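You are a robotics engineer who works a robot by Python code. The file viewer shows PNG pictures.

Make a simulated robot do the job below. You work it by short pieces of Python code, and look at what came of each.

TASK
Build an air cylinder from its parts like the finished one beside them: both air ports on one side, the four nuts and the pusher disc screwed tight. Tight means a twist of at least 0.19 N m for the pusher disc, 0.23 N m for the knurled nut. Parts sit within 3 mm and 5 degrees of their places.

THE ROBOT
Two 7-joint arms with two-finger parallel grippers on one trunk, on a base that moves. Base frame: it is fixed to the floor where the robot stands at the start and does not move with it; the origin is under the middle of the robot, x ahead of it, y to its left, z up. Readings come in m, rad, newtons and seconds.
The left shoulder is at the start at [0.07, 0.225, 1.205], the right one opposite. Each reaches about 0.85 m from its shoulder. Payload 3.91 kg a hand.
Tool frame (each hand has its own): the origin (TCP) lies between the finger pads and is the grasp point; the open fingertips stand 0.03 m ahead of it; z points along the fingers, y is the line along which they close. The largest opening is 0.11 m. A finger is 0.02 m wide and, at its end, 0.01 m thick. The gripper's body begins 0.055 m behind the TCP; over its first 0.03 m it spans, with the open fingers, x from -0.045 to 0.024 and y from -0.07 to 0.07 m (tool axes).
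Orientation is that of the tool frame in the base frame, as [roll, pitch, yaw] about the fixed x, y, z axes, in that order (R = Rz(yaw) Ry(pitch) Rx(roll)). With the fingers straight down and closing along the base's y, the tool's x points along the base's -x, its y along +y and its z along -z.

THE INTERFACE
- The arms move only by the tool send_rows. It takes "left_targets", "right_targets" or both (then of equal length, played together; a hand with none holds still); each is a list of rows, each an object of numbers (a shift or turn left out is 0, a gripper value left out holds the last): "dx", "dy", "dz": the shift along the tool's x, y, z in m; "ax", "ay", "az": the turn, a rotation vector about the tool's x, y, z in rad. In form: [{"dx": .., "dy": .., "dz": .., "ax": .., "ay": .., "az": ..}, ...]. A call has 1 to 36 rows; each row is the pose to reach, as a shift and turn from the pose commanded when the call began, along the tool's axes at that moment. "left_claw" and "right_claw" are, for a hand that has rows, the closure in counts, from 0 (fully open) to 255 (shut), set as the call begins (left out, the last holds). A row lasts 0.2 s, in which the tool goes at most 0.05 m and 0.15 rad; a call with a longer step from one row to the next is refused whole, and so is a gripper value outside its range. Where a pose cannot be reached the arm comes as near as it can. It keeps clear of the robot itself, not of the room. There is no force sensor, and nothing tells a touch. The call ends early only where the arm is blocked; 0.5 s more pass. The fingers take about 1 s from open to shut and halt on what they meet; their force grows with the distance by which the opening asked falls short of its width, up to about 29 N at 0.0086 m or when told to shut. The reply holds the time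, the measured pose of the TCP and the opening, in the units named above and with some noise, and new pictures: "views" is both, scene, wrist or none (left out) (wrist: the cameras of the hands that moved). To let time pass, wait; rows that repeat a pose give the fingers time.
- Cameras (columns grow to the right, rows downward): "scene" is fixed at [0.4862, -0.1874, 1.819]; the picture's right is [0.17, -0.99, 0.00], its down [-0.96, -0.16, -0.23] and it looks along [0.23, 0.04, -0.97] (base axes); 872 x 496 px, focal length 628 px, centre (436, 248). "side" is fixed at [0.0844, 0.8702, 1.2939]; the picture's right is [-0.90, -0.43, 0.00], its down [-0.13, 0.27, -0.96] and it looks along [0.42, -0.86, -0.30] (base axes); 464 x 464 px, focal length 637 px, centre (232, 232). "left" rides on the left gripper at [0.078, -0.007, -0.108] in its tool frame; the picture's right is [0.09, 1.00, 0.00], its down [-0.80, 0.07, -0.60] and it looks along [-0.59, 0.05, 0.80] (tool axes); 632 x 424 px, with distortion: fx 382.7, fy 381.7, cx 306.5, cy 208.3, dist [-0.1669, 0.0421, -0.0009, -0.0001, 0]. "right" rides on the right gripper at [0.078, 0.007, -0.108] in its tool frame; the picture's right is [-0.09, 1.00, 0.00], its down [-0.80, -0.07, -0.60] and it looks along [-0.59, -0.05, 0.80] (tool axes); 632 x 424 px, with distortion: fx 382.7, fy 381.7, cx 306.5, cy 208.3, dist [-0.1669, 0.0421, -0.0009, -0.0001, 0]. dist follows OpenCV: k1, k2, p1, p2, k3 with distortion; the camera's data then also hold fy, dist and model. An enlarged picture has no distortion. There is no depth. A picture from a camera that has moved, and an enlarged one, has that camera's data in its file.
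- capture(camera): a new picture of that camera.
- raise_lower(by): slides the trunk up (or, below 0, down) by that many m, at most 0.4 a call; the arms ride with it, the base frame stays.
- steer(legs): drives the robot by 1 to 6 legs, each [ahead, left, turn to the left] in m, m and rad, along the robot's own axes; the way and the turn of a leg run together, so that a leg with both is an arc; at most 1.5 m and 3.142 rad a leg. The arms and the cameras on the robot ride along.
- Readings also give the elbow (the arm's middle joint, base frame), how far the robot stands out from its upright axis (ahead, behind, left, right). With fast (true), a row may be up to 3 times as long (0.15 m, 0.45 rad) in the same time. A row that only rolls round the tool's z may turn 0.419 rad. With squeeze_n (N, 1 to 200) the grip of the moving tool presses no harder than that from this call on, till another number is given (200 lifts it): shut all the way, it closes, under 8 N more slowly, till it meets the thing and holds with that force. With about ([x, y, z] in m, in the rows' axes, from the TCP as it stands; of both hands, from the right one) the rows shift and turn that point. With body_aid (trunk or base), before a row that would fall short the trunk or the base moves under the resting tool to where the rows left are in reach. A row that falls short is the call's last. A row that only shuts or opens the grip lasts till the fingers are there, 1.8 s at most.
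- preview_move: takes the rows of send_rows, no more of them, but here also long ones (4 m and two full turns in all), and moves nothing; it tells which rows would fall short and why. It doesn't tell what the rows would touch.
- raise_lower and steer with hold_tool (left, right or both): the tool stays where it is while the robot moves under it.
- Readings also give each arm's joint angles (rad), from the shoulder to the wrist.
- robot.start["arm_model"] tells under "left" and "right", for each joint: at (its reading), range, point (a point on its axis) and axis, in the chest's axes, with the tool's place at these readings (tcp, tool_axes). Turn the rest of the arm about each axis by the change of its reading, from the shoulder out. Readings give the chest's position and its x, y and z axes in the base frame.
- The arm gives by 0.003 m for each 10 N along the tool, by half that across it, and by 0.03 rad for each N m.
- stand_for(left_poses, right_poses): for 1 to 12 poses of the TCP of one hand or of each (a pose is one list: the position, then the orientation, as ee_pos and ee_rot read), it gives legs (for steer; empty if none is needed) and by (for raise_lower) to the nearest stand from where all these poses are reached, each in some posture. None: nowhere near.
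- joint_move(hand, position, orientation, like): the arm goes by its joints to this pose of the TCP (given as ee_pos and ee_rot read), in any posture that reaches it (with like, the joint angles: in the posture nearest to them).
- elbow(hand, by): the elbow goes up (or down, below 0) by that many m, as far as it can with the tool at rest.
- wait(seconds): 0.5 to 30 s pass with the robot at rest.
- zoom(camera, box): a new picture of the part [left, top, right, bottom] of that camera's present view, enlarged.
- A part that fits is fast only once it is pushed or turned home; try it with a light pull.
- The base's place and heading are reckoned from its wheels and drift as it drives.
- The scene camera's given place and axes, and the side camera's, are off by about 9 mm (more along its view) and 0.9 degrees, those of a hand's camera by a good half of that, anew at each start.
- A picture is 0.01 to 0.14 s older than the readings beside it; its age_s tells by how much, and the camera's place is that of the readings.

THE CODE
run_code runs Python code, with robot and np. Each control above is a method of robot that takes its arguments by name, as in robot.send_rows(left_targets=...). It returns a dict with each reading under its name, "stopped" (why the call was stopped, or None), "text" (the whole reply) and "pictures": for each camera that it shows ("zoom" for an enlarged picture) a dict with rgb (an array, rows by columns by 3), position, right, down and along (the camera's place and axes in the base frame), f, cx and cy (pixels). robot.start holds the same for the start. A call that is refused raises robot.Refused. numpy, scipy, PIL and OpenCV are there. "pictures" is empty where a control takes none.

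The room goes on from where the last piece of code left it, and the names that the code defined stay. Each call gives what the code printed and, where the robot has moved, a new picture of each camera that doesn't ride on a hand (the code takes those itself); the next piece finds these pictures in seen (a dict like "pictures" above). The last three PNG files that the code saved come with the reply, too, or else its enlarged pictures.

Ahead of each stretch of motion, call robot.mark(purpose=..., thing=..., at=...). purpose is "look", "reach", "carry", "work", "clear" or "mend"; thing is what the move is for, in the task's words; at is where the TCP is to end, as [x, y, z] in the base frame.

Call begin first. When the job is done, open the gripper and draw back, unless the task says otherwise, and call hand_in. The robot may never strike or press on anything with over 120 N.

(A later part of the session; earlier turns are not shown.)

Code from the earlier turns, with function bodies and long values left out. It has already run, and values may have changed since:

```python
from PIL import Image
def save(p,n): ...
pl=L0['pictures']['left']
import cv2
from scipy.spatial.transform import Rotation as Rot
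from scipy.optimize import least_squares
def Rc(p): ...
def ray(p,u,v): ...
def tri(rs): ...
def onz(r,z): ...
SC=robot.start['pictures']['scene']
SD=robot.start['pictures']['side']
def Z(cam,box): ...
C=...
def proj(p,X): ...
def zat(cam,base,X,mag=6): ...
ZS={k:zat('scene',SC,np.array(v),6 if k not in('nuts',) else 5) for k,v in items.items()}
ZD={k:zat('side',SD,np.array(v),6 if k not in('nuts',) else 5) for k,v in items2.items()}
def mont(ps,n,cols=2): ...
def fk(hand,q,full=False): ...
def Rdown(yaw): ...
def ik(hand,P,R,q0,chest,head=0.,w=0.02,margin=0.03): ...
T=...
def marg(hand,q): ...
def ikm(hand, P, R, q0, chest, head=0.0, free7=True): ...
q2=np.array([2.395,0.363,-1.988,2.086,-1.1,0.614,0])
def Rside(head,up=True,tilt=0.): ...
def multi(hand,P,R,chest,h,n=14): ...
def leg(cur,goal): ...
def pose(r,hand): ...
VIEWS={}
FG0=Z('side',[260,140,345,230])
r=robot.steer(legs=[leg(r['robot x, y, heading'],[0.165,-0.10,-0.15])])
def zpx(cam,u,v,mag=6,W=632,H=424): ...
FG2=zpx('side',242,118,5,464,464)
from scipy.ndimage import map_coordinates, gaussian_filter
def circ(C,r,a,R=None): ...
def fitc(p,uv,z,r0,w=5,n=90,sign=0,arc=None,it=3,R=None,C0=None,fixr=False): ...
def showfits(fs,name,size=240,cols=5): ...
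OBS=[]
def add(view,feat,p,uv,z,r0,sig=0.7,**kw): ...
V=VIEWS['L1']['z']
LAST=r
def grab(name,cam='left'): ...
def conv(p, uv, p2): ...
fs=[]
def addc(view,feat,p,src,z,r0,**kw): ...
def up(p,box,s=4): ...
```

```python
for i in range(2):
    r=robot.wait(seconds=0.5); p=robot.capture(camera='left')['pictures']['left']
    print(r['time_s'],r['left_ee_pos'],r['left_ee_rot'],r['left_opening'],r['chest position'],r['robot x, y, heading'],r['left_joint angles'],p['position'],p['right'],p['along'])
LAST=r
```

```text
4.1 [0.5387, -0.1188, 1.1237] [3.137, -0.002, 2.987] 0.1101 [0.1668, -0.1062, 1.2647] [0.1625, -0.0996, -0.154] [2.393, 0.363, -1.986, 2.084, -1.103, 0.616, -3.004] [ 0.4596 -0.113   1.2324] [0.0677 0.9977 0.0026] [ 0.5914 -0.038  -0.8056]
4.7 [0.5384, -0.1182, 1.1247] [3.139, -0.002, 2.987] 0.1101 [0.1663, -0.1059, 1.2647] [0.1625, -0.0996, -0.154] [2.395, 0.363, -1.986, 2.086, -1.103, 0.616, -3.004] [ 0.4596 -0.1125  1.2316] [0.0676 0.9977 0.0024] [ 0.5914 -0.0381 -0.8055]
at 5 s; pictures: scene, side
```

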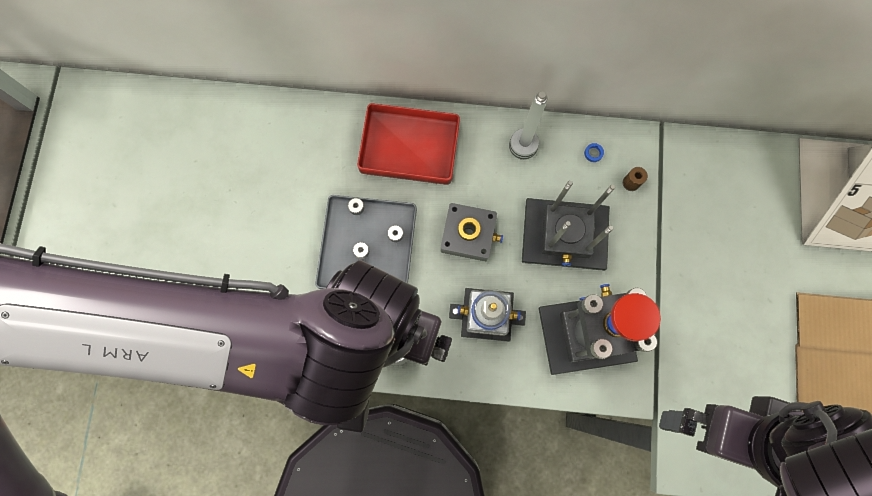

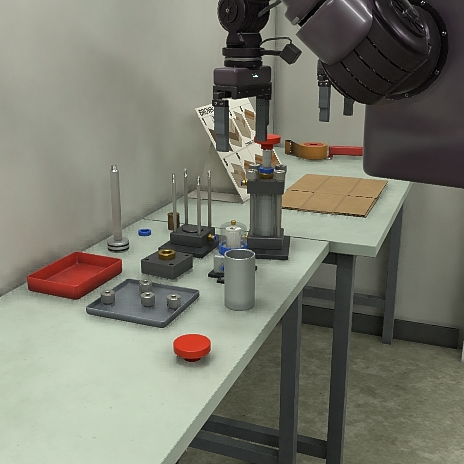

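```python
a_=np.radians(36.55); b_=np.radians(5)
RTC=np.stack([[np.sin(b_),np.cos(b_),0],[-np.cos(a_)*np.cos(b_),np.cos(a_)*np.sin(b_),-np.sin(a_)],[-np.sin(a_)*np.cos(b_),np.sin(a_)*np.sin(b_),np.cos(a_)]],1); PTC=np.array([0.0777,-0.0068,-0.108])
old=dict(V)
grab('L1'); V=VIEWS['L1']['z']
V['barrel']=zpx('left',322,46,5); V['cap']=zpx('left',258,200); V['nuts']=zpx('left',380,160,3.5); V['disc']=zpx('left',520,25); V['fin']=zpx('left',40,205); V['f1']=zpx('left',165,160); V['f2']=zpx('left',465,180)
FG2n=zpx('side',242,118,5,464,464)
def shift(a,b): 
    g=lambda p:cv2.cvtColor(p,cv2.COLOR_RGB2GRAY).astype(np.float32); return cv2.phaseCorrelate(g(a),g(b))
print(shift(old['cap']['rgb'],V['cap']['rgb']),shift(FG2['rgb'][20:140,80:380],FG2n['rgb'][20:140,80:380]))
OBS=[o for o in OBS if o[0]!='L1']; fs=[]
add('L1','barrel',V['barrel'],(314,235),0.915,0.0245,sign=1,w=10)
for k,uv in dict(holeNR=(178,133),holeNL=(460,127),holeFR=(215,355),holeFL=(477,349)).items(): add('L1',k,V['cap'],uv,0.852,0.0043,sign=1,w=10)
add('L1','bush',V['cap'],(329,275),0.864,0.017,w=10)
for k,uv in dict(nutD=(323,80),nutC=(351,201),nutB=(210,295),nutA=(396,360)).items(): add('L1',k,V['nuts'],uv,0.842,0.0047,sign=1,w=6,sig=1)
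add('L1','fin_nutFL',V['fin'],(178,280),1.0135,0.0047,sign=1,w=20,sig=2)
add('L1','disc',V['disc'],(325,75),0.84,0.0275,w=18,sig=2)
showfits(fs,'z1.png',cols=6,size=200)
mont([up(FG2n,(80,340,200,420),5),up(FG2n,(270,300,390,380),5),up(V['f1'],(300,40,500,340),2),up(V['f2'],(90,40,290,340),2)],'z3.png')
```

```text
((-1.815104797075719, -1.1071170795009948), 0.9664906795378084) ((2.120335919174238, -1.3258745089637998), 0.9270824794769287)
at 5 s; pictures: z1.png, z3.png
```

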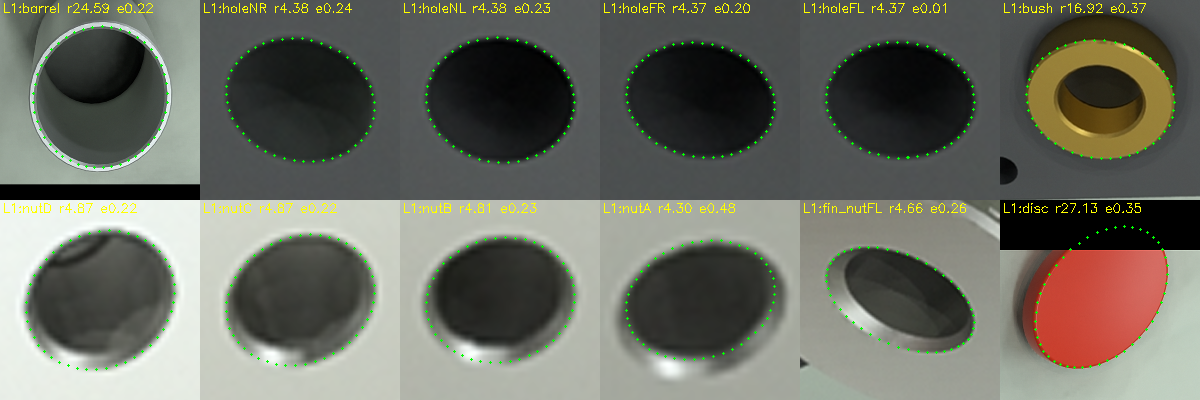

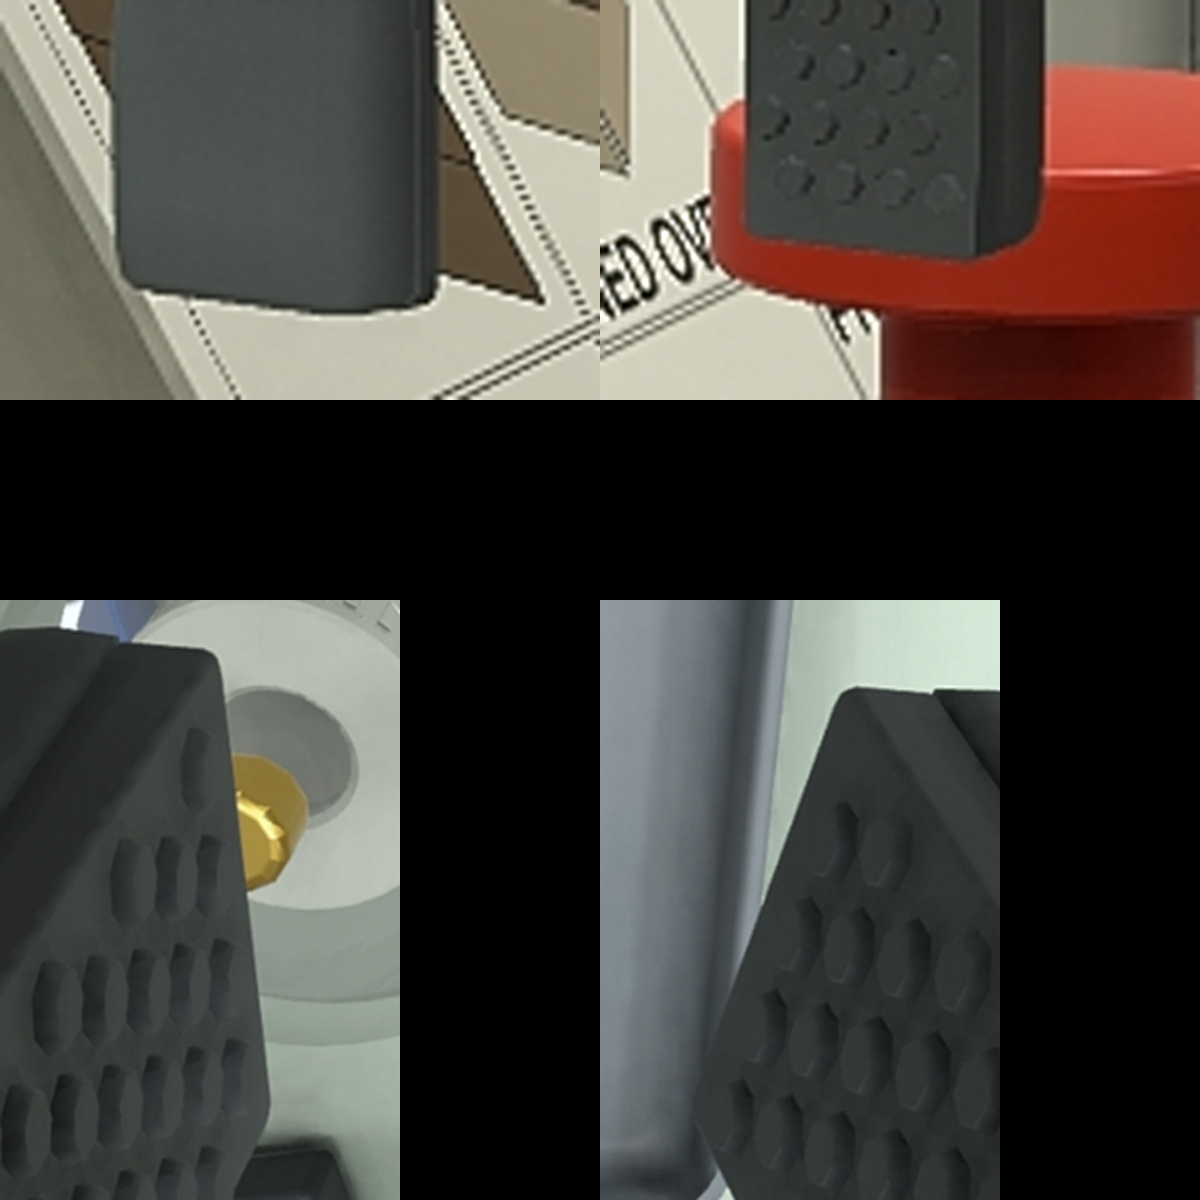

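```python
def ortho(M):
    u,s,vt=np.linalg.svd(M); return u@vt
def rv(v): return Rot.from_rotvec(v).as_matrix()
b=ZD['basetop']
for k,uv in dict(rodFL=(94,189),rodFR=(374,58),rodNL=(687,241),rodNR=(947,108)).items():
    OBS.append(('side',k,b,np.array([100+uv[0]/4-.375,90+uv[1]/4-.375]),0.7))
OBS.append(('side','piston_top',ZD['pistontop'],np.array([223,130.5]),1.2))
# tool-frame features: (camera, view giving the tool pose, picture, uv, point in tool frame, sigma)
hw=0.0095
TOB=[('left','L1',V['f1'],(409.3,64.8),(hw,-0.055,0.03),4),('left','L1',V['f1'],(435.8,299.8),(-hw,-0.055,0.03),4),
('left','L1',V['f2'],(212.3,82.8),(hw,0.055,0.03),4),('left','L1',V['f2'],(134.8,296.3),(-hw,0.055,0.03),4),
('side','L1',FG2n,(321.8,349.6),(0,-0.055,0.03),1.0),('side','L0',FG0,(286.6,339.4),(0,-0.055,0.03),1.0)]
STAND={'L0':0,'L1':1}; REF=1
PTS={k:tri([ray(*q) for q in v])[0] for k,v in C.items()}; PTS['holeFR']=np.array([0.78,-0.226,0.852])
LEVEL=[['rodFL','rodFR','rodNL','rodNR'],['holeFL','holeFR','holeNL','holeNR'],['nutA','nutB','nutC','nutD']]
CAL={}
def norm_uv(p,uv):
    o,d=ray(p,*uv); c=Rc(p).T@d; return c[:2]/c[2]
def bundle(verbose=True):
    feats=sorted({o[1] for o in OBS}); views=sorted({o[0] for o in OBS if o[0] not in('scene','side')}|{o[1] for o in TOB}); stands=sorted({STAND[v] for v in views}-{REF})
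    idx={};x0=[];sg=[]
    def reg(k,init,s): idx[k]=slice(len(x0),len(x0)+len(init)); x0.extend(init); sg.extend(s)
    for c in('scene','side'): reg(c,[0]*6,[0.010]*3+[0.006,0.006,0.012])
    reg('left',[0]*6,[0.006]*3+[0.003,0.003,0.005])
    for s in stands: reg(('s',s),[0]*6,[0.0007,0.0007,0.004,0.003,0.003,0.0005])
    for v in views: reg(('v',v),[0]*6,[0.0005]*3+[0.0005]*3)
    for k in feats: reg(('p',k),list(PTS[k]),[1e3]*3)
    x0=np.array(x0,float);sg=np.array(sg)
    ob=[(o[0],o[1],norm_uv(o[2],o[3]),o[2]['f']/o[4]) for o in OBS]; tb=[(o[0],o[1],norm_uv(o[2],o[3]),np.array(o[4]),o[2]['f']/o[5]) for o in TOB]
    base={'scene':SC,'side':SD}; base.update({v:VIEWS[v]['p'] for v in views}); B={k:(ortho(Rc(p)),np.array(p['position'])) for k,p in base.items()}
    def cams(x):
        out={};tool={}
        for c in('scene','side'):
            d=x[idx[c]];R,P=B[c]; out[c]=(R@rv(d[:3]),P+R@d[3:])
        dc=x[idx['left']];Rd=rv(dc[:3])
        for v in views:
            R,P=B[v];d=x[idx[('v',v)]];R=R@rv(d[:3]);P=P+d[3:]
            if STAND[v]!=REF:
                s=x[idx[('s',STAND[v])]];c0=np.r_[VIEWS[v]['r']['robot x, y, heading'][:2],1.0];S=rv(s[:3]);R=S@R;P=S@(P-c0)+c0+s[3:]
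            out[v]=(R@Rd,P+R@dc[3:]); Rt=R@RTC.T; tool[v]=(Rt,P-Rt@PTC)
        return out,tool
    def f(x):
        cm,tl=cams(x);e=[]
        for v,k,n,w in ob:
            R,P=cm[v];c=(x[idx[('p',k)]]-P)@R;e.append((c[:2]/c[2]-n)*w)
        for cam,v,n,X,w in tb:
            R,P=cm[v if cam=='left' else cam];c=(tl[v][0]@X+tl[v][1]-P)@R;e.append((c[:2]/c[2]-n)*w)
        for g in LEVEL:
            z=np.array([x[idx[('p',k)]][2] for k in g if k in feats]); e.append((z-z.mean())/0.0002)
        e.append((x-x0)/sg); return np.concatenate(e)
    s=least_squares(f,x0,loss='soft_l1',f_scale=2.0,x_scale=np.minimum(sg,0.003)); x=s.x; e=f(x)
    cov=np.linalg.inv(s.jac.T@s.jac); sd=np.sqrt(np.diag(cov))
    for k in feats: PTS[k]=x[idx[('p',k)]]
    for c in('scene','side','left'): CAL[c]=x[idx[c]]
    CAL['cams'],CAL['tool']=cams(x)
    if verbose:
        for k in idx:
            if k[0]!='v': print(k,x[idx[k]],'sd',np.round(sd[idx[k]]*1000,1))
        er=np.linalg.norm(e[:2*len(ob)+2*len(tb)].reshape(-1,2),axis=1)
        print('rms',np.sqrt((er**2).mean()),[(o[0],o[1],round(float(q),1)) for o,q in zip(ob+tb,er) if q>2])
def fix(p,cam,view=None): # picture with the corrected camera pose
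    q=dict(p)
    if view is not None: R,P=CAL['cams'][view]
    else:
        d=CAL[cam];R0=ortho(Rc(p));R=R0@rv(d[:3]);P=np.array(p['position'])+R0@d[3:]
    q['position']=P;q['right'],q['down'],q['along']=R.T; return q
bundle()
```

```text
scene [-0.0147  0.0004 -0.0011 -0.0064  0.0002  0.0015] sd [2.8 3.2 2.4 2.6 2.2 3.4]
side [-0.0158  0.0058  0.0018 -0.0034 -0.0008  0.0062] sd [2.5 2.7 2.3 3.  2.6 6.1]
left [ 0.0001  0.006  -0.0049 -0.0043 -0.0014  0.0002] sd [2.5 2.8 2.1 0.5 0.4 0.4]
('s', 0) [ 0.      0.0001 -0.003   0.0032 -0.0012 -0.0002] sd [0.7 0.6 1.9 1.1 1.5 0.5]
('p', 'barrel') [ 0.5378 -0.1077  0.9001] sd [0.8 0.7 1.3]
('p', 'bush') [ 0.742  -0.192   0.8446] sd [1.7 1.2 1.8]
('p', 'disc') [0.5216 0.1014 0.8283] sd [1.1 1.2 1.8]
('p', 'fin_nutFL') [ 0.6291 -0.3679  0.992 ] sd [1.2 1.5 1.2]
('p', 'holeFL') [ 0.7727 -0.1633  0.8334] sd [1.9 1.2 1.9]
('p', 'holeFR') [ 0.7706 -0.2227  0.8334] sd [1.9 1.3 1.9]
('p', 'holeNL') [ 0.7132 -0.1613  0.8334] sd [1.6 1.1 1.9]
('p', 'holeNR') [ 0.7112 -0.2207  0.8333] sd [1.6 1.2 1.9]
('p', 'nutA') [ 0.7537 -0.0019  0.8269] sd [1.8 1.2 1.9]
('p', 'nutB') [ 0.7192 -0.0745  0.827 ] sd [1.6 1.  1.8]
('p', 'nutC') [ 0.6821 -0.0246  0.827 ] sd [1.5 1.  1.8]
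('p', 'nutD') [ 0.6358 -0.0375  0.827 ] sd [1.3 1.  1.8]
('p', 'piston_top') [ 0.9124 -0.2615  0.997 ] sd [2.5 1.5 1.5]
('p', 'ring') [ 0.9196 -0.3816  0.8105] sd [3.  2.3 2.5]
('p', 'rodFL') [ 0.7961 -0.3199  0.9782] sd [1.9 1.5 1.4]
('p', 'rodFR') [ 0.8    -0.3791  0.9782] sd [2.  1.8 1.4]
('p', 'rodNL') [ 0.7366 -0.324   0.9782] sd [1.6 1.4 1.4]
('p', 'rodNR') [ 0.7407 -0.3832  0.9782] sd [1.7 1.7 1.4]
rms 0.35960736572020974 []
at 5 s; pictures: none, as the robot has not moved
```

```python
def zfront(p,uv,axis,r):
    o,d=ray(p,*uv); a=np.array(axis[:2])-o[:2]; dh=d[:2]; A=dh@dh;Bq=a@dh;Cq=a@a-r*r; t=(Bq-np.sqrt(max(Bq*Bq-A*Cq,0)))/A; return (o+t*d)[2]
def width(p,u1,u2,v,axis):
    o,d1=ray(p,u1,v);o,d2=ray(p,u2,v);a=np.array(axis[:2])-o[:2]
    cr=lambda d:(d[0]*a[1]-d[1]*a[0])/np.linalg.norm(d[:2]); return abs(cr(d1)-cr(d2)),(cr(d1)+cr(d2))/2
S={k:fix(v,'side') for k,v in ZD.items()}
BC=np.mean([PTS[k] for k in('rodFL','rodFR','rodNL','rodNR')],0); print('base centre',BC, np.linalg.norm(PTS['rodFL']-PTS['rodFR']),np.linalg.norm(PTS['rodFL']-PTS['rodNL']))
print('barrel w',width(S['barrel'],153,338,130,PTS['barrel']),'bottom',zfront(S['barrel'],(245,462),PTS['barrel'],0.027))
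print('piston w',width(S['piston'],168,300,320,PTS['piston_top']),'rod',width(S['piston'],203,256,240,PTS['piston_top']),'bottom',zfront(S['piston'],(234,370),PTS['piston_top'],0.0235),'top',zfront(S['piston'],(234,323),PTS['piston_top'],0.0235))
print('shoulder',zfront(S['pistontop'],(224,166),PTS['piston_top'],0.009),'stud',width(S['pistontop'],207,240,142,PTS['piston_top']))
print('spigot w',width(S['base'],169,297,212,BC),'top',zfront(S['base'],(233,229),BC,0.023),'foot',zfront(S['base'],(233,239),BC,0.024))
print('rod foot',zfront(S['base'],(272,253),PTS['rodNL'],0.004),width(S['base'],261,282,200,PTS['rodNL']))
print('thread end',zfront(S['basetop'],(272,203),PTS['rodNL'],0.004))
print('fin cap top at nut',zfront(S['fintop'],(151,327),PTS['fin_nutFL'],0.008),'knurl bottom',zfront(S['fintop'],(151,318),PTS['fin_nutFL'],0.012),width(S['fintop'],116,186,290,PTS['fin_nutFL']))
ZF=fix(zpx('side',268,160,6,464,464),'side'); ZF2=fix(zpx('side',268,225,6,464,464),'side')
mont([cv2.resize(ZF['rgb'],None,fx=2,fy=2,interpolation=cv2.INTER_CUBIC)],'z1.png',1)
mont([cv2.resize(ZD['nuts']['rgb'],None,fx=2,fy=2,interpolation=cv2.INTER_CUBIC)],'z2.png',1)
mont([ZF2,ZD['disc'],ZD['ring'],ZD['cap']],'z3.png')
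```

```text
base centre [ 0.7684 -0.3515  0.9782] 0.0593250184272329 0.0595743962396647
barrel w (np.float64(0.055229070601634435), np.float64(0.0004928255108137304)) bottom 0.8022286621067196
piston w (np.float64(0.04929314399164299), np.float64(0.00015016626217085292)) rod (np.float64(0.01965915543830027), np.float64(0.0001538531750977781)) bottom 0.8020611780023403 top 0.8206852943196471
shoulder 0.9857237059550089 stud (np.float64(0.011853602530311733), np.float64(0.00033349852366400907))
spigot w (np.float64(0.04876687065003066), np.float64(2.4304929432122577e-05)) top 0.8463839010673468 foot 0.8427544067369621
rod foot 0.8433811187485771 (np.float64(0.007777454869535719), np.float64(2.6865118880503363e-05))
thread end 0.9595797167847596
fin cap top at nut 0.9706656803439561 knurl bottom 0.9749268158598763 (np.float64(0.025155720981597622), np.float64(0.0005360288079631443))
at 5 s; pictures: z1.png, z2.png, z3.png
```

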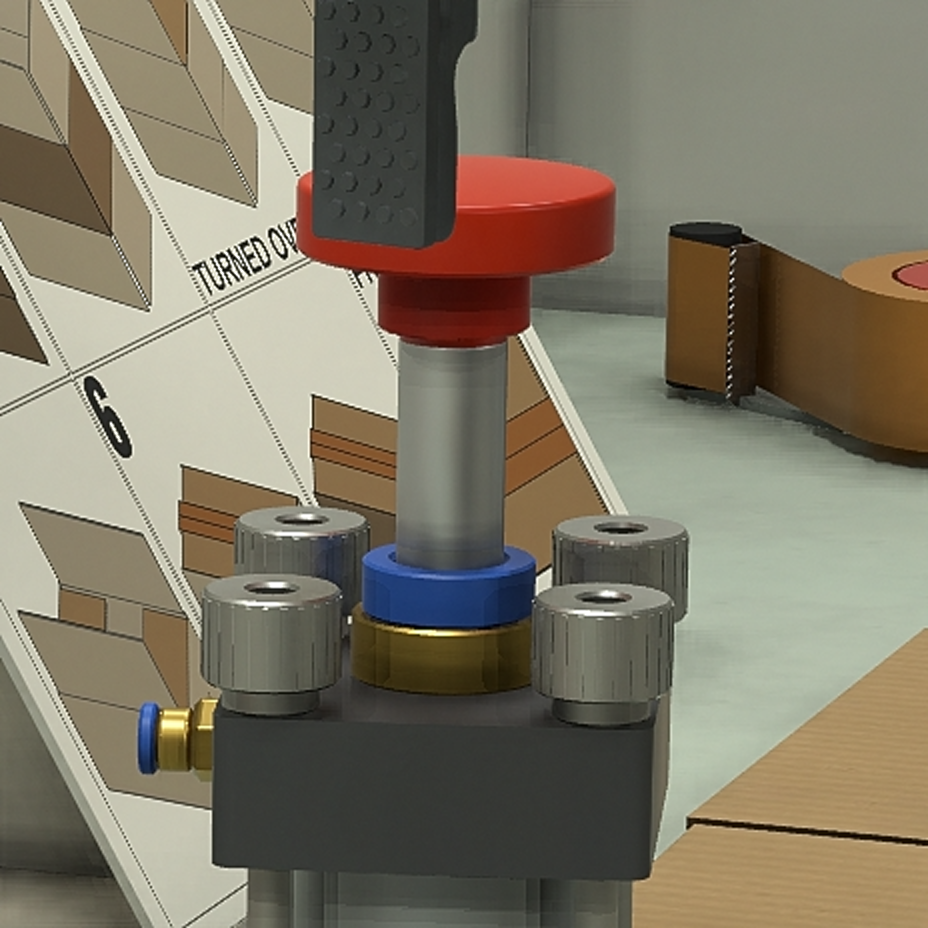

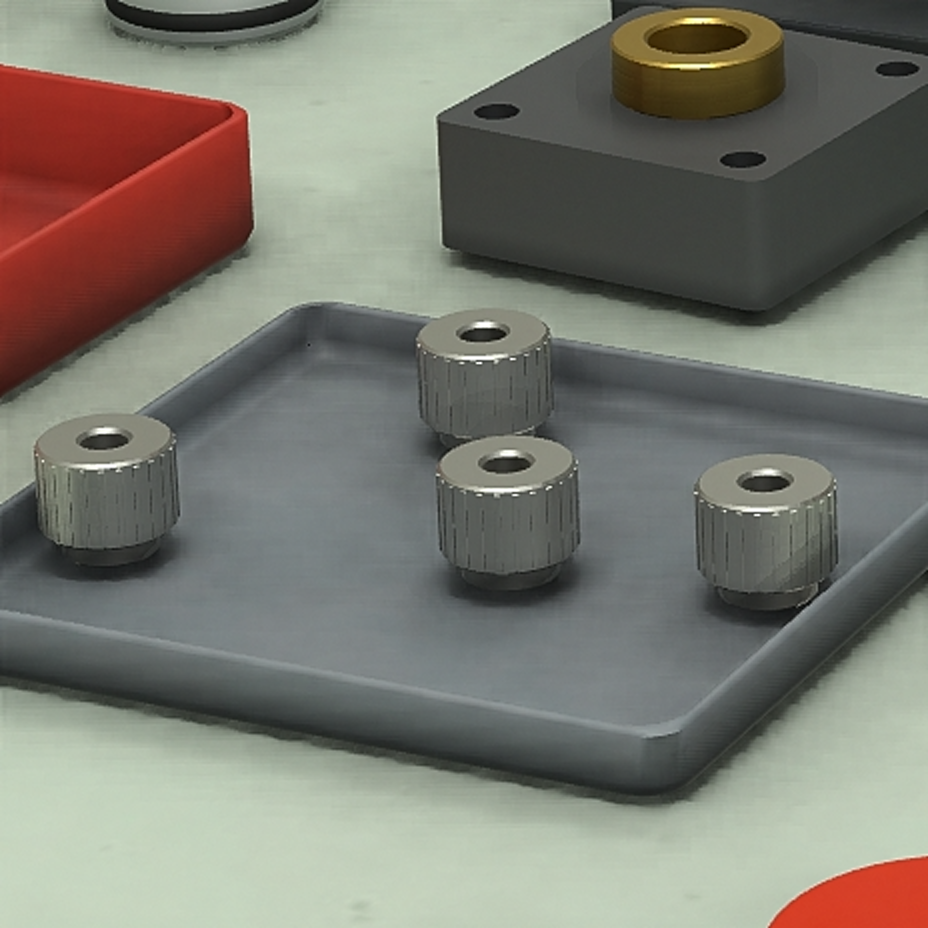

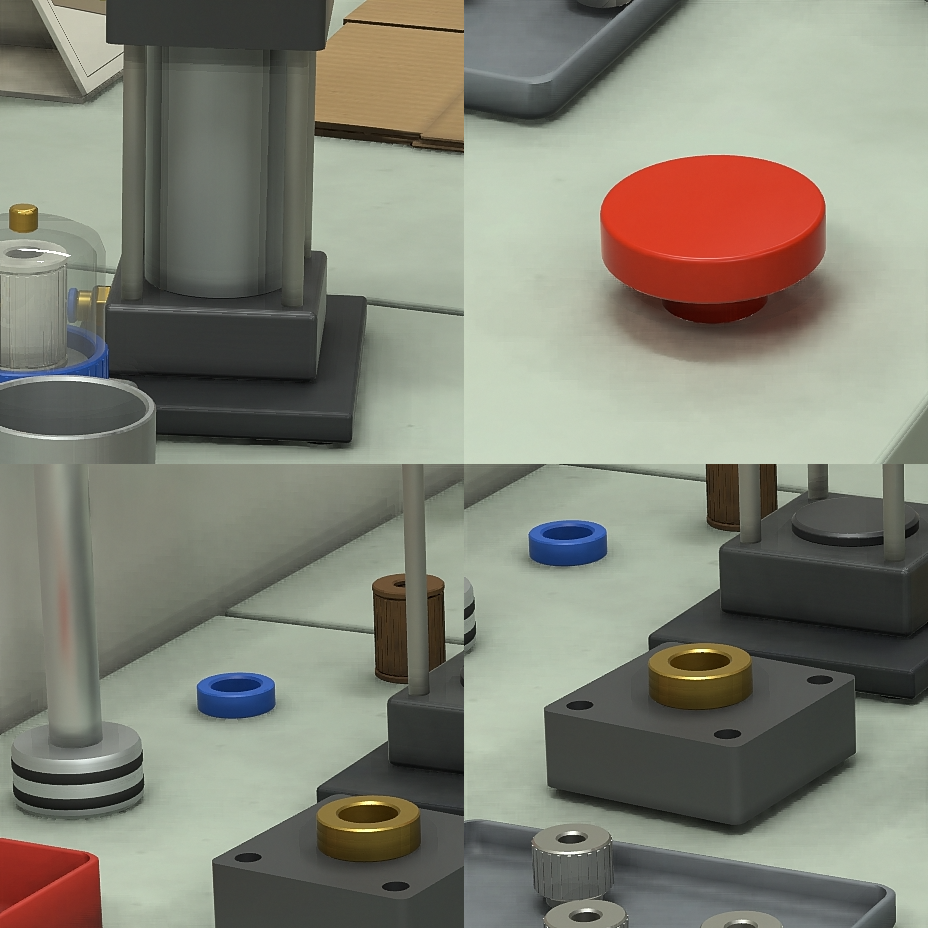

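```python
ST={}
def meas(hand='left'):
    p=robot.capture(camera=hand)['pictures'][hand]
    Mi=np.diag([1,1,1.]) if hand=='left' else np.diag([1,-1,1.]); R_tc=RTC if hand=='left' else Mi@RTC@np.diag([-1,1,1.])
    R=ortho(Rc(p))@R_tc.T; return np.array(p['position'])-R@(Mi@PTC),R
def sync(hand='left'): ST[hand]=meas(hand); return ST[hand]
def yaw_of(R): return np.arctan2(R[1,0],R[0,0])
def wrap(a): return (a+np.pi)%(2*np.pi)-np.pi
def polyline(pts,blend):
    pts=[np.array(p,float) for p in pts]; out=[pts[0]]
    for i in range(1,len(pts)-1):
        a,b,c=pts[i-1:i+2]; la,lc=np.linalg.norm(b-a),np.linalg.norm(c-b); bl=blend[i-1] if np.ndim(blend) else blend
        p0=b+(a-b)/la*min(bl,la*(0.9 if i==1 else .5)); p1=b+(c-b)/lc*min(bl,lc*(0.9 if i==len(pts)-2 else .5))
        out+=[(1-t)**2*p0+2*t*(1-t)*b+t*t*p1 for t in np.linspace(0,1,15)]
    out.append(pts[-1]); out=np.array(out); s=np.r_[0,np.cumsum(np.linalg.norm(np.diff(out,axis=0),axis=1)+1e-9)]
    return out,s
def law(n,ramp=0.3):
    t=np.linspace(0,1,2001); v=np.minimum(1,np.minimum(t,1-t)/ramp); v=np.sin(v*np.pi/2)**1.5+1e-4; s=np.cumsum(v); s=(s-s[0])/(s[-1]-s[0]); return np.interp(np.arange(1,n+1)/n,t,s)
def plan(hand,pts,R1=None,dyaw=None,v=0.04,w=0.14,blend=0.04,span=(0,1),nmin=2):
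    P0,R0=ST[hand]; R1=R0 if R1 is None else R1
    if dyaw is None: dyaw=0.
    eps=Rot.from_matrix(rv([0,0,-dyaw])@R1@R0.T).as_rotvec()
    pl,s=polyline([P0]+list(pts),blend)
    for n in range(nmin,200):
        u=law(n); Ps=np.stack([np.interp(u*s[-1],s,pl[:,i]) for i in range(3)],1); ur=np.clip((u-span[0])/(span[1]-span[0]),0,1)
        Rs=[rv([0,0,dyaw*k])@rv(eps*k)@R0 for k in ur]
        dp=np.linalg.norm(np.diff(np.r_[[P0],Ps],axis=0),axis=1).max(); dr=np.diff(np.r_[0,ur]).max()*np.linalg.norm(eps+[0,0,dyaw])
        if dp<=v and dr<=w: break
    return list(zip(Ps,Rs))
def torows(hand,poses):
    P0,R0=ST[hand]; rows=[]; prev=np.zeros(3)
    for P,R in poses:
        d=R0.T@(P-P0); a=Rot.from_matrix(R0.T@R).as_rotvec(); n=np.linalg.norm(a)
        if n>1e-6: a=min([a*(1+2*np.pi*k/n) for k in(-1,0,1)],key=lambda x:np.linalg.norm(x-prev))
        prev=a; rows.append(dict(zip(('dx','dy','dz','ax','ay','az'),map(float,np.r_[d,a]))))
    return rows
def report(hand):
    P,R=meas(hand); P0,R0=ST[hand]
    print(f"t={LAST['time_s']} stop={LAST['stopped']} P={P} dP(mm)={np.round((P-P0)*1000,1)} dR(mrad)={np.round(Rot.from_matrix(R@R0.T).as_rotvec()*1000,1)} yaw={yaw_of(R):.3f} open={LAST[hand+'_opening']} q={LAST[hand+'_joint angles']} chestz={LAST['chest position'][2]}")
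def run(hand,poses,claw=None,quiet=False,**kw):
    global LAST
    a={hand+'_targets':torows(hand,poses)}
    if claw is not None: a[hand+'_claw']=int(claw)
    LAST=robot.send_rows(**a,**kw); ST[hand]=poses[-1]
    if LAST['stopped']: print(LAST['text'])
    if not quiet: report(hand)
    return LAST
def prev(hand,poses):
    r=robot.preview_move(**{hand+'_targets':torows(hand,poses)}); print(len(poses),'rows:',r['text'][:600])
def claw_for(o): return int(round(255*(1-o/0.11)))
for k,hd in (('base_lo',np.pi+0.07),('pist',np.pi+0.07),('ring',np.pi+0.07),('cap',np.pi+1.535),('nutA',np.pi),('nutD',np.pi),('disc',np.pi),('rodFR',np.pi)):
    q,ep,er=ikm('left',np.array(T[k])-[0.007,0,0.02],Rdown(hd),q2,[0.275,-0.245,1.265],-0.55); q[6]=wrap(q[6]); print(k,np.round(q,2),round(ep,4))
sync('left'); print(ST)
B=PTS['barrel']
ps=plan('left',[[B[0],B[1],0.965]],Rdown(np.pi+0.05))
prev('left',ps)
```

```text
base_lo [ 1.89  0.57 -2.18  1.75 -1.1   0.19 -2.95] 0.0
pist [ 1.88  0.71 -2.23  1.36 -1.17  0.32  2.83] 0.0
ring [ 1.43  0.22 -2.13  0.65 -1.08  0.37  2.75] 0.0
cap [ 1.54  1.09 -2.08  1.95 -1.07 -0.21 -1.81] 0.0
nutA [ 0.22  1.67 -0.89  1.94 -0.91 -0.13  2.39] 0.0
nutD [ 1.04  1.73 -1.85  2.29 -0.87 -0.42  2.51] 0.0
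disc [ 0.16  2.04 -1.81  2.32  0.05 -0.28  2.  ] 0.0001
rodFR [ 2.04  0.46 -2.22  1.61 -1.13  0.4  -3.06] 0.0
{'left': (array([ 0.537 , -0.1175,  1.1233]), array([[-0.988 ,  0.1543, -0.0034],
       [ 0.1543,  0.988 ,  0.0027],
       [ 0.0038,  0.0021, -1.    ]]))}
6 rows: every row is in reach
at 5 s; pictures: scene, side
```

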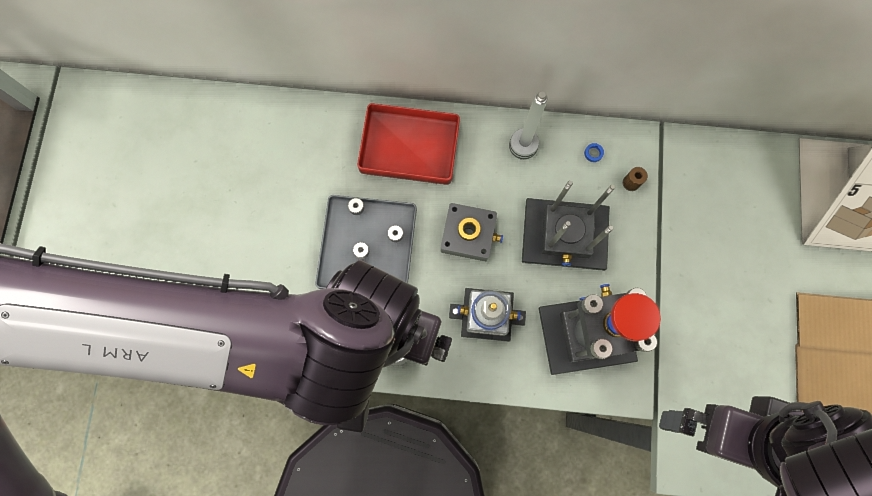

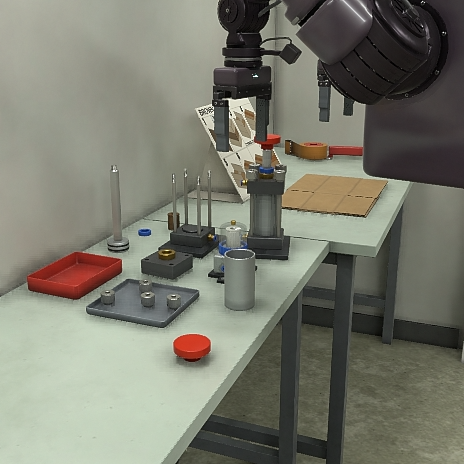

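```python
robot.mark(purpose='reach',thing='barrel',at=[float(B[0]),float(B[1]),0.899])
hd=1.5*np.pi+0.07
ps=plan('left',[[B[0],B[1],0.965]],Rdown(hd),dyaw=wrap(hd-yaw_of(ST['left'][1])))
prev('left',ps)
run('left',ps,claw=claw_for(0.08))
p=grab('L2'); STAND['L2']=1; save(p,'l.png')
```

```text
18 rows: every row is in reach
t=9.0 stop=None P=[ 0.5371 -0.1088  0.9663] dP(mm)=[-0.7 -1.2  1.3] dR(mrad)=[-0.4 -1.3  2.1] yaw=-1.499 open=0.0798 q=[1.909, 0.36, -2.039, 2.056, -1.124, 0.122, -1.264] chestz=1.2644
at 9 s; pictures: scene, side, l.png
```

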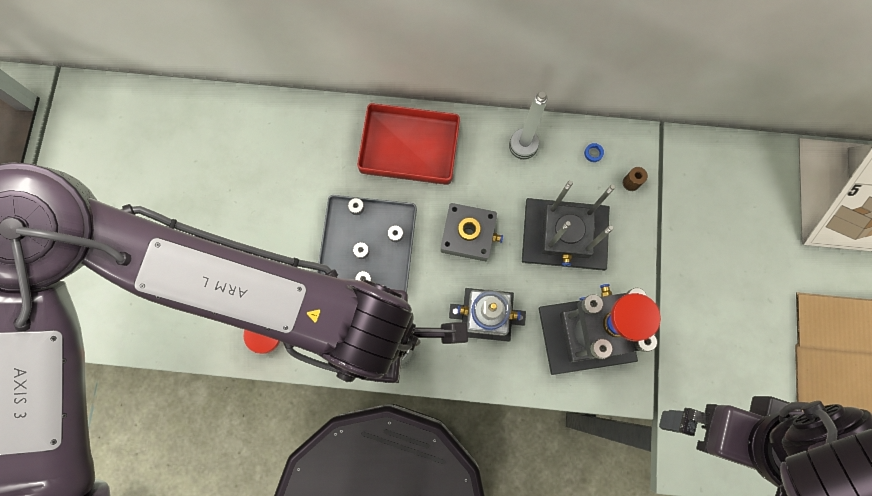

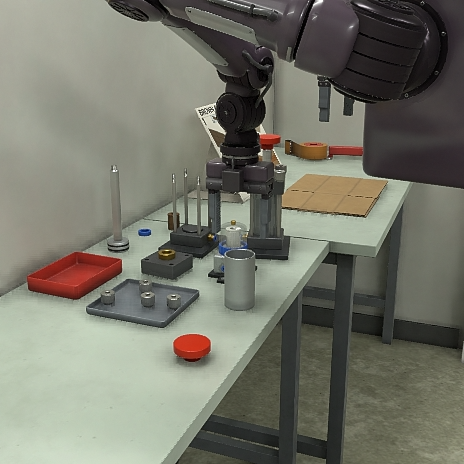

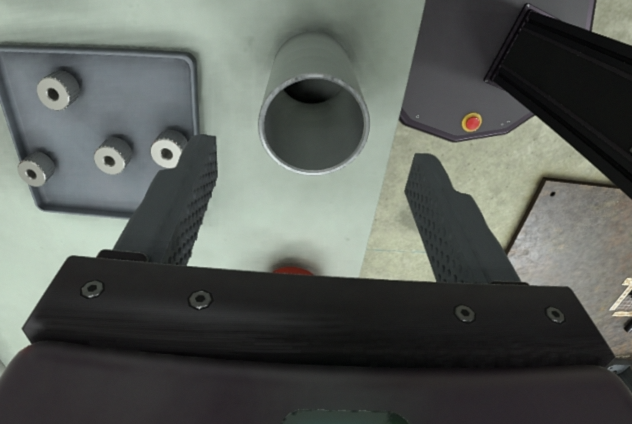

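```python
def wz(X,mag=6,cam='left'):
    p=fix(robot.capture(camera=cam)['pictures'][cam],cam); u,v=proj(p,X)[0]; return zpx(cam,u,v,mag)
def auto(view,feat,r0,mag=6,sig=1.0,**kw):
    X=PTS[feat]; z=wz(X,mag); zf=fix(z,'left'); F=fitc(zf,None,None,r0,C0=X,**kw); OBS.append((view,feat,z,F['uv'],sig)); fs.append((view+':'+feat,F)); print(feat,'moved mm',np.round((F['C']-X)*1000,2)); return F
fs=[]
auto('L2','barrel',0.0258,3.3,sign=1,w=14)
for k in('nutA','nutB','nutC','nutD'): auto('L2',k,0.0049,sign=1,w=12,sig=2)
showfits(fs,'z1.png')
FG3=zpx('side',242,195,5,464,464); save(FG3,'z2.png')
```

```text
barrel moved mm [-1.   -0.56  0.  ]
nutA moved mm [-2.73 -1.72  0.  ]
nutB moved mm [-1.99 -0.95  0.  ]
nutC moved mm [-1.8  -1.01  0.  ]
nutD moved mm [-1.6  -0.96  0.  ]
at 9 s; pictures: z1.png, z2.png
```

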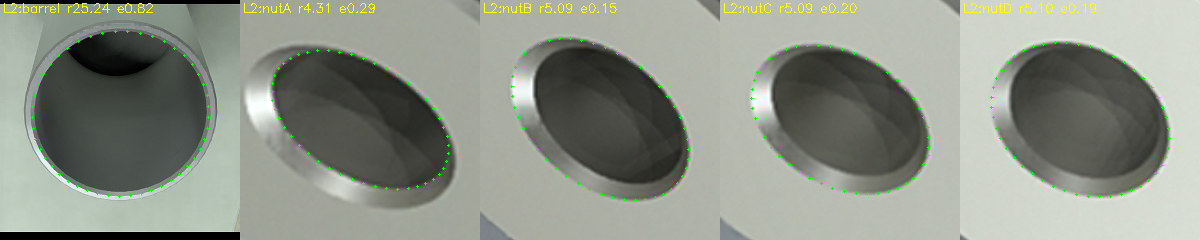

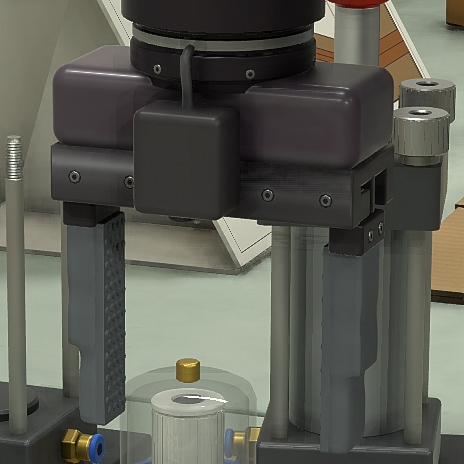

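```python
def hough(p,C0,rs,rng_=0.003,n=72,arc=None,R=None,cap=8.):
    im=gaussian_filter(p['rgb'].astype(float),(1.0,1.0,0)); gy,gx=np.gradient(im,axis=(0,1)); H,W=im.shape[:2]
    a=np.linspace(0,2*np.pi,n,endpoint=False) if arc is None else np.radians(np.linspace(arc[0],arc[1],n))
    Rr=np.eye(3) if R is None else R; C0=np.array(C0,float)
    c0=proj(p,C0)[0]; ppm=max(np.linalg.norm(proj(p,C0+Rr[:,i]*1e-3)[0]-c0) for i in(0,1))*1e3; st=1.0/ppm
    g=np.arange(-rng_,rng_+1e-9,st); D=np.stack(np.meshgrid(g,g),-1).reshape(-1,2); best=(-1,None,None)
    for r in np.arange(rs[0],rs[1]+1e-9,st):
        X=circ(C0,r,a,R); q=proj(p,X); t=proj(p,circ(C0,r,a+1e-3,R))-q; t/=np.linalg.norm(t,axis=1)[:,None]
        Jx=(proj(p,X+Rr[:,0]*1e-4)-q)/1e-4; Jy=(proj(p,X+Rr[:,1]*1e-4)-q)/1e-4
        Q=np.rint(q[None]+D[:,0,None,None]*Jx[None]+D[:,1,None,None]*Jy[None]).astype(int)
        ins=(Q[...,0]>=0)&(Q[...,0]<W)&(Q[...,1]>=0)&(Q[...,1]<H); u=np.clip(Q[...,0],0,W-1);v=np.clip(Q[...,1],0,H-1)
        G=np.linalg.norm(gx[v,u]*t[None,:,1,None]-gy[v,u]*t[None,:,0,None],axis=2)
        sc=(np.tanh(G/cap)*ins).mean(1); j=sc.argmax()
        if sc[j]>best[0]: best=(sc[j],C0+Rr@np.r_[D[j],0],r)
    return best
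def fit2(p,C0,rs,rng_=0.003,arc=None,R=None,cap=8.,**kw):
    s,Cc,r=hough(p,C0,rs,rng_,arc=arc,R=R,cap=cap); F=fitc(p,None,None,r,C0=Cc,w=2,arc=arc,R=R,**kw); F['score']=s; return F
def auto(view,feat,rs,mag=6,sig=1.0,z=None,rng_=0.003,**kw):
    global OBS
    X=PTS[feat]; z=wz(X,mag) if z is None else z; zf=fix(z,'left' if view not in('scene','side') else view); F=fit2(zf,X,rs,rng_,**kw)
    OBS=[o for o in OBS if o[:2]!=(view,feat)]; OBS.append((view,feat,z,F['uv'],sig)); fs.append((view+':'+feat,F)); print(view,feat,'moved mm',np.round((F['C']-X)*1000,2),'r',round(F['r']*1000,2),'score',round(F['score'],2)); return F
def getz(view,feat): return [o[2] for o in OBS if o[:2]==(view,feat)][0]
fs=[]
auto('L2','barrel',(0.0266,0.0272),3.3,z=getz('L2','barrel'))
auto('L1','barrel',(0.0266,0.0272),z=getz('L1','barrel'))
auto('L2','nutA',(0.005,0.0052),z=getz('L2','nutA'),sig=2,rng_=0.004)
auto('L1','nutA',(0.005,0.0052),z=getz('L1','nutA'))
auto('L0','nutD',(0.005,0.0052),z=getz('L0','nutD'),rng_=0.005)
auto('L1','fin_nutFL',(0.005,0.0052),z=getz('L1','fin_nutFL'),sig=2)
auto('scene','fin_nutFL',(0.005,0.0052),z=getz('scene','fin_nutFL'))
for k in('nutA','nutB','nutC','nutD'): auto('side',k,(0.005,0.0052),z=getz('side',k),rng_=0.002)
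auto('side','barrel',(0.0266,0.0272),z=getz('side','barrel'))
showfits(fs,'z1.png',size=300,cols=4)
bundle()
```

```text
L2 barrel moved mm [-0.92 -0.98  0.  ] r 26.99 score 0.93
L1 barrel moved mm [ 0.07 -0.    0.  ] r 27.09 score 1.0
L2 nutA moved mm [-2.06 -1.11  0.  ] r 5.1 score 0.94
L1 nutA moved mm [-0.54 -0.3   0.  ] r 4.45 score 1.0
L0 nutD moved mm [-1.68  2.78  0.  ] r 5.1 score 0.95
L1 fin_nutFL moved mm [-0.18  0.24  0.  ] r 5.1 score 0.96
scene fin_nutFL moved mm [ 0.37 -0.58  0.  ] r 5.11 score 0.97
side nutA moved mm [ 0.15 -0.27  0.  ] r 4.07 score 0.97
side nutB moved mm [-0.11 -0.07  0.  ] r 4.04 score 0.98
side nutC moved mm [ 0.7  -1.38  0.  ] r 5.08 score 0.96
side nutD moved mm [-0.17 -0.06  0.  ] r 4.07 score 0.99
side barrel moved mm [ 0.48 -3.03  0.  ] r 26.47 score 0.99
scene [-0.0172 -0.0003 -0.0014 -0.0054 -0.0012  0.0018] sd [2.  2.2 2.4 2.1 1.8 2.8]
side [-0.0149  0.0063 -0.0001 -0.0033  0.0007  0.0073] sd [2.3 2.6 1.6 2.9 2.2 5.2]
left [ 0.003   0.0056 -0.0053 -0.0043 -0.0009  0.0001] sd [1.7 2.1 2.  0.4 0.3 0.4]
('s', 0) [ 0.0001  0.0003 -0.0042  0.0028 -0.0007 -0.0004] sd [0.7 0.6 2.1 1.  1.5 0.5]
('p', 'barrel') [ 0.537  -0.1083  0.9006] sd [0.4 0.5 1. ]
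('p', 'bush') [ 0.7411 -0.1924  0.844 ] sd [1.1 0.7 1.5]
('p', 'disc') [0.5206 0.101  0.8278] sd [0.7 1.1 1.2]
('p', 'fin_nutFL') [ 0.6291 -0.369   0.9915] sd [0.9 1.  1.1]
('p', 'holeFL') [ 0.7717 -0.1637  0.8328] sd [1.2 0.8 1.5]
('p', 'holeFR') [ 0.7697 -0.2231  0.8329] sd [1.2 0.8 1.5]
('p', 'holeNL') [ 0.7123 -0.1618  0.8329] sd [1.  0.7 1.5]
('p', 'holeNR') [ 0.7103 -0.2211  0.8329] sd [1.  0.7 1.5]
('p', 'nutA') [ 0.7527 -0.0024  0.8265] sd [1.1 1.  1.4]
('p', 'nutB') [ 0.7182 -0.0749  0.8265] sd [1.  0.8 1.4]
('p', 'nutC') [ 0.6811 -0.025   0.8266] sd [0.8 0.9 1.4]
('p', 'nutD') [ 0.6348 -0.038   0.8266] sd [0.7 0.8 1.4]
('p', 'piston_top') [ 0.9119 -0.2618  0.9962] sd [1.8 1.1 1.2]
('p', 'ring') [ 0.9185 -0.3818  0.8101] sd [2.2 1.5 2.2]
('p', 'rodFL') [ 0.7955 -0.3203  0.9777] sd [1.4 1.  1.2]
('p', 'rodFR') [ 0.7995 -0.3794  0.9777] sd [1.5 1.2 1.2]
('p', 'rodNL') [ 0.7362 -0.3244  0.9778] sd [1.2 1.  1.2]
('p', 'rodNR') [ 0.7403 -0.3836  0.9778] sd [1.3 1.2 1.2]
rms 0.5389450713988461 []
at 9 s; pictures: z1.png
```

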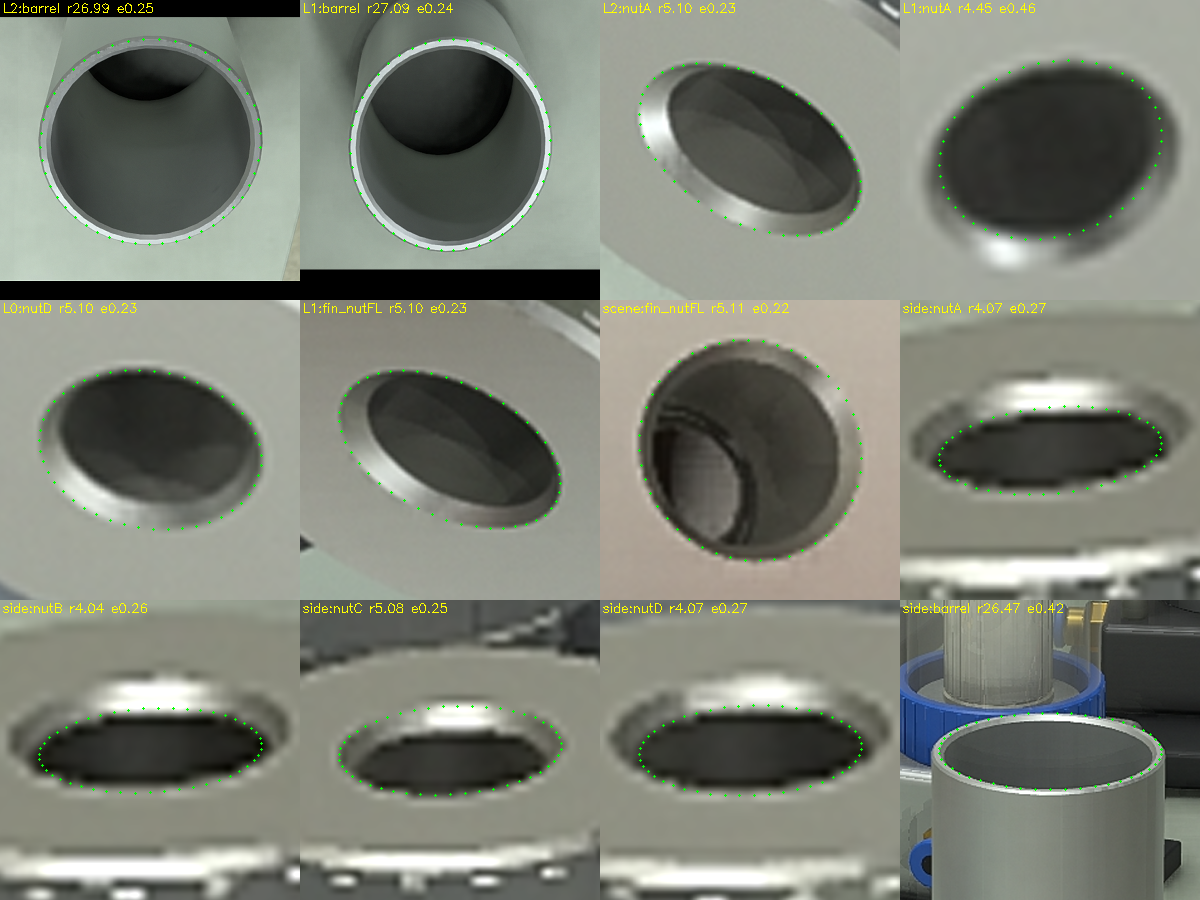

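```python
fs=[]
auto('L1','nutA',(0.0051,0.0051),z=getz('L1','nutA'),fixr=True,cap=3,sig=1.5)
for k in('nutA','nutB','nutD'): auto('side',k,(0.0051,0.0051),z=getz('side',k),rng_=0.003,fixr=True,cap=4,sig=1.3)
auto('side','barrel',(0.027,0.027),z=getz('side','barrel'),fixr=True,sig=1.5)
bundle(False)
Rt,Pt=CAL['tool']['L2']; ST['left']=(Pt,Rt); B=PTS['barrel']; print(Pt,B)
ps=plan('left',[[B[0],B[1],0.94],[B[0],B[1],0.8995]],Rdown(hd),v=0.025,blend=0.02)
run('left',ps)
z=wz(B,2.2); F=fit2(fix(z,'left'),B,(0.027,0.027),fixr=True); P,R=meas(); print('barrel in tool',R.T@(F['C']-P),F['score'])
showfits([('b',F)],'z1.png',size=500,cols=1)
```

```text
L1 nutA moved mm [0.44 0.19 0.  ] r 5.1 score 1.0
side nutA moved mm [ 0.62 -0.94  0.  ] r 5.1 score 0.99
side nutB moved mm [ 0.54 -1.04  0.  ] r 5.1 score 0.99
side nutD moved mm [ 0.4 -1.   0. ] r 5.1 score 1.0
side barrel moved mm [-0.06 -0.29  0.  ] r 27.0 score 0.98
[ 0.5372 -0.1086  0.9665] [ 0.5371 -0.1083  0.9001]
t=10.2 stop=None P=[ 0.5376 -0.1064  0.897 ] dP(mm)=[ 0.6  1.9 -2.5] dR(mrad)=[0.3 0.  1.8] yaw=-1.499 open=0.0798 q=[1.772, 0.305, -2.15, 1.969, -1.021, -0.016, -1.312] chestz=1.2649
barrel in tool [ 0.0007  0.0033 -0.0031] 0.17840362120912953
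at 10 s; pictures: scene, side, z1.png
```

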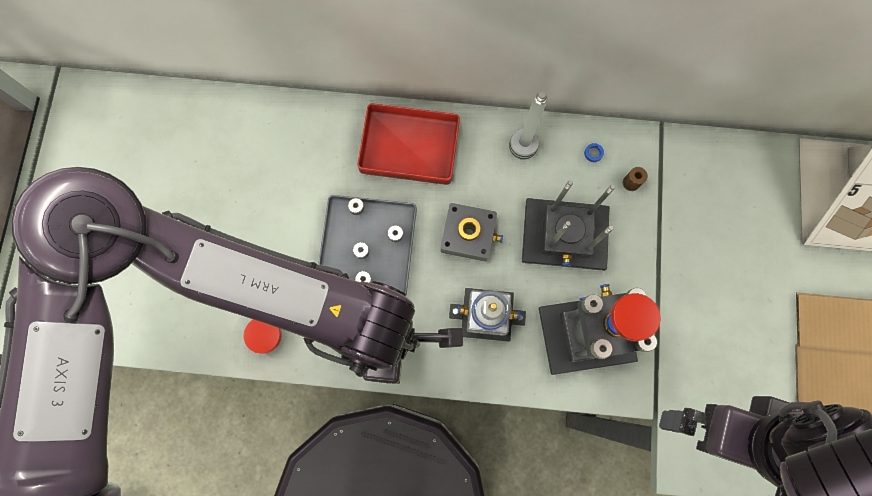

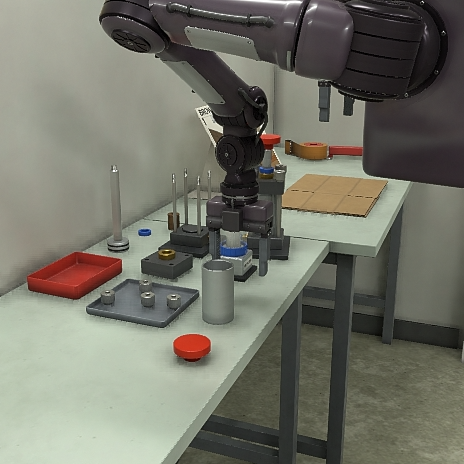

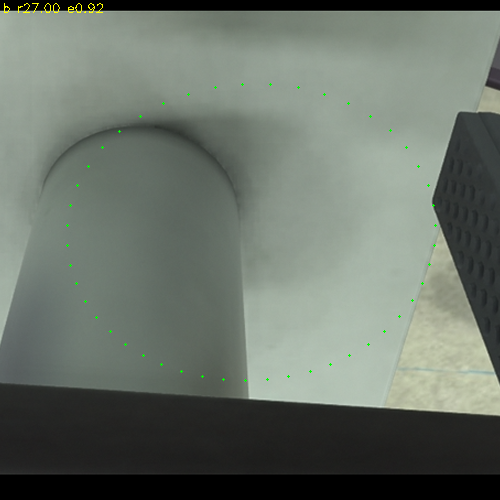

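```python
print(LAST['text']); print(torows('left',ps)[:1]); print([p[0] for p in ps])
p=robot.capture(camera='left')['pictures']['left']; save(p,'l.png')
z=zpx('side',230,265,3,464,464); save(z,'z1.png')
z=Z('scene',[300,250,480,400]); save(z,'z2.png')
```

```text
time_s: 10.2
left_ee_pos: [0.5391, -0.1071, 0.8974]
left_ee_rot: [3.142, 0.002, -1.499]
left_opening: 0.0798
left_joint angles: [1.772, 0.305, -2.15, 1.969, -1.021, -0.016, -1.312]
left_elbow: [0.5611, 0.1377, 1.3126]
right_ee_pos: [0.4852, -0.5006, 1.1269]
right_ee_rot: [3.139, -0.003, 2.986]
right_opening: 0.1096
right_joint angles: [-0.211, 2.086, 0.408, 2.133, -1.415, 0.506, 2.335]
right_elbow: [0.2086, -0.5987, 1.4125]
left joints allow a turn about the tool's z of: [1.92, -4.363]
trunk travel left (down, up): [-0.76, 0.18]
robot x, y, heading: [0.1625, -0.0996, -0.154]
stands out: [0.433, 0.265, 0.368, 0.565]
chest position: [0.1668, -0.106, 1.2649]
chest axes: [[0.9879, -0.1548, -0.0036], [0.1548, 0.9879, 0.0013], [0.0034, -0.0019, 1.0]]
[{'dx': 0.00020168077827713768, 'dy': -9.485146224287163e-05, 'dz': -0.056250331278397625, 'ax': 0.0010722078127285257, 'ay': 0.0003528115958557623, 'az': -0.0016595114796034785}]
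[array([ 0.5372, -0.1085,  0.9558]), array([ 0.5371, -0.1083,  0.933 ]), array([ 0.5371, -0.1083,  0.9102]), array([ 0.5371, -0.1083,  0.8995])]
at 10 s; pictures: l.png, z1.png, z2.png
```

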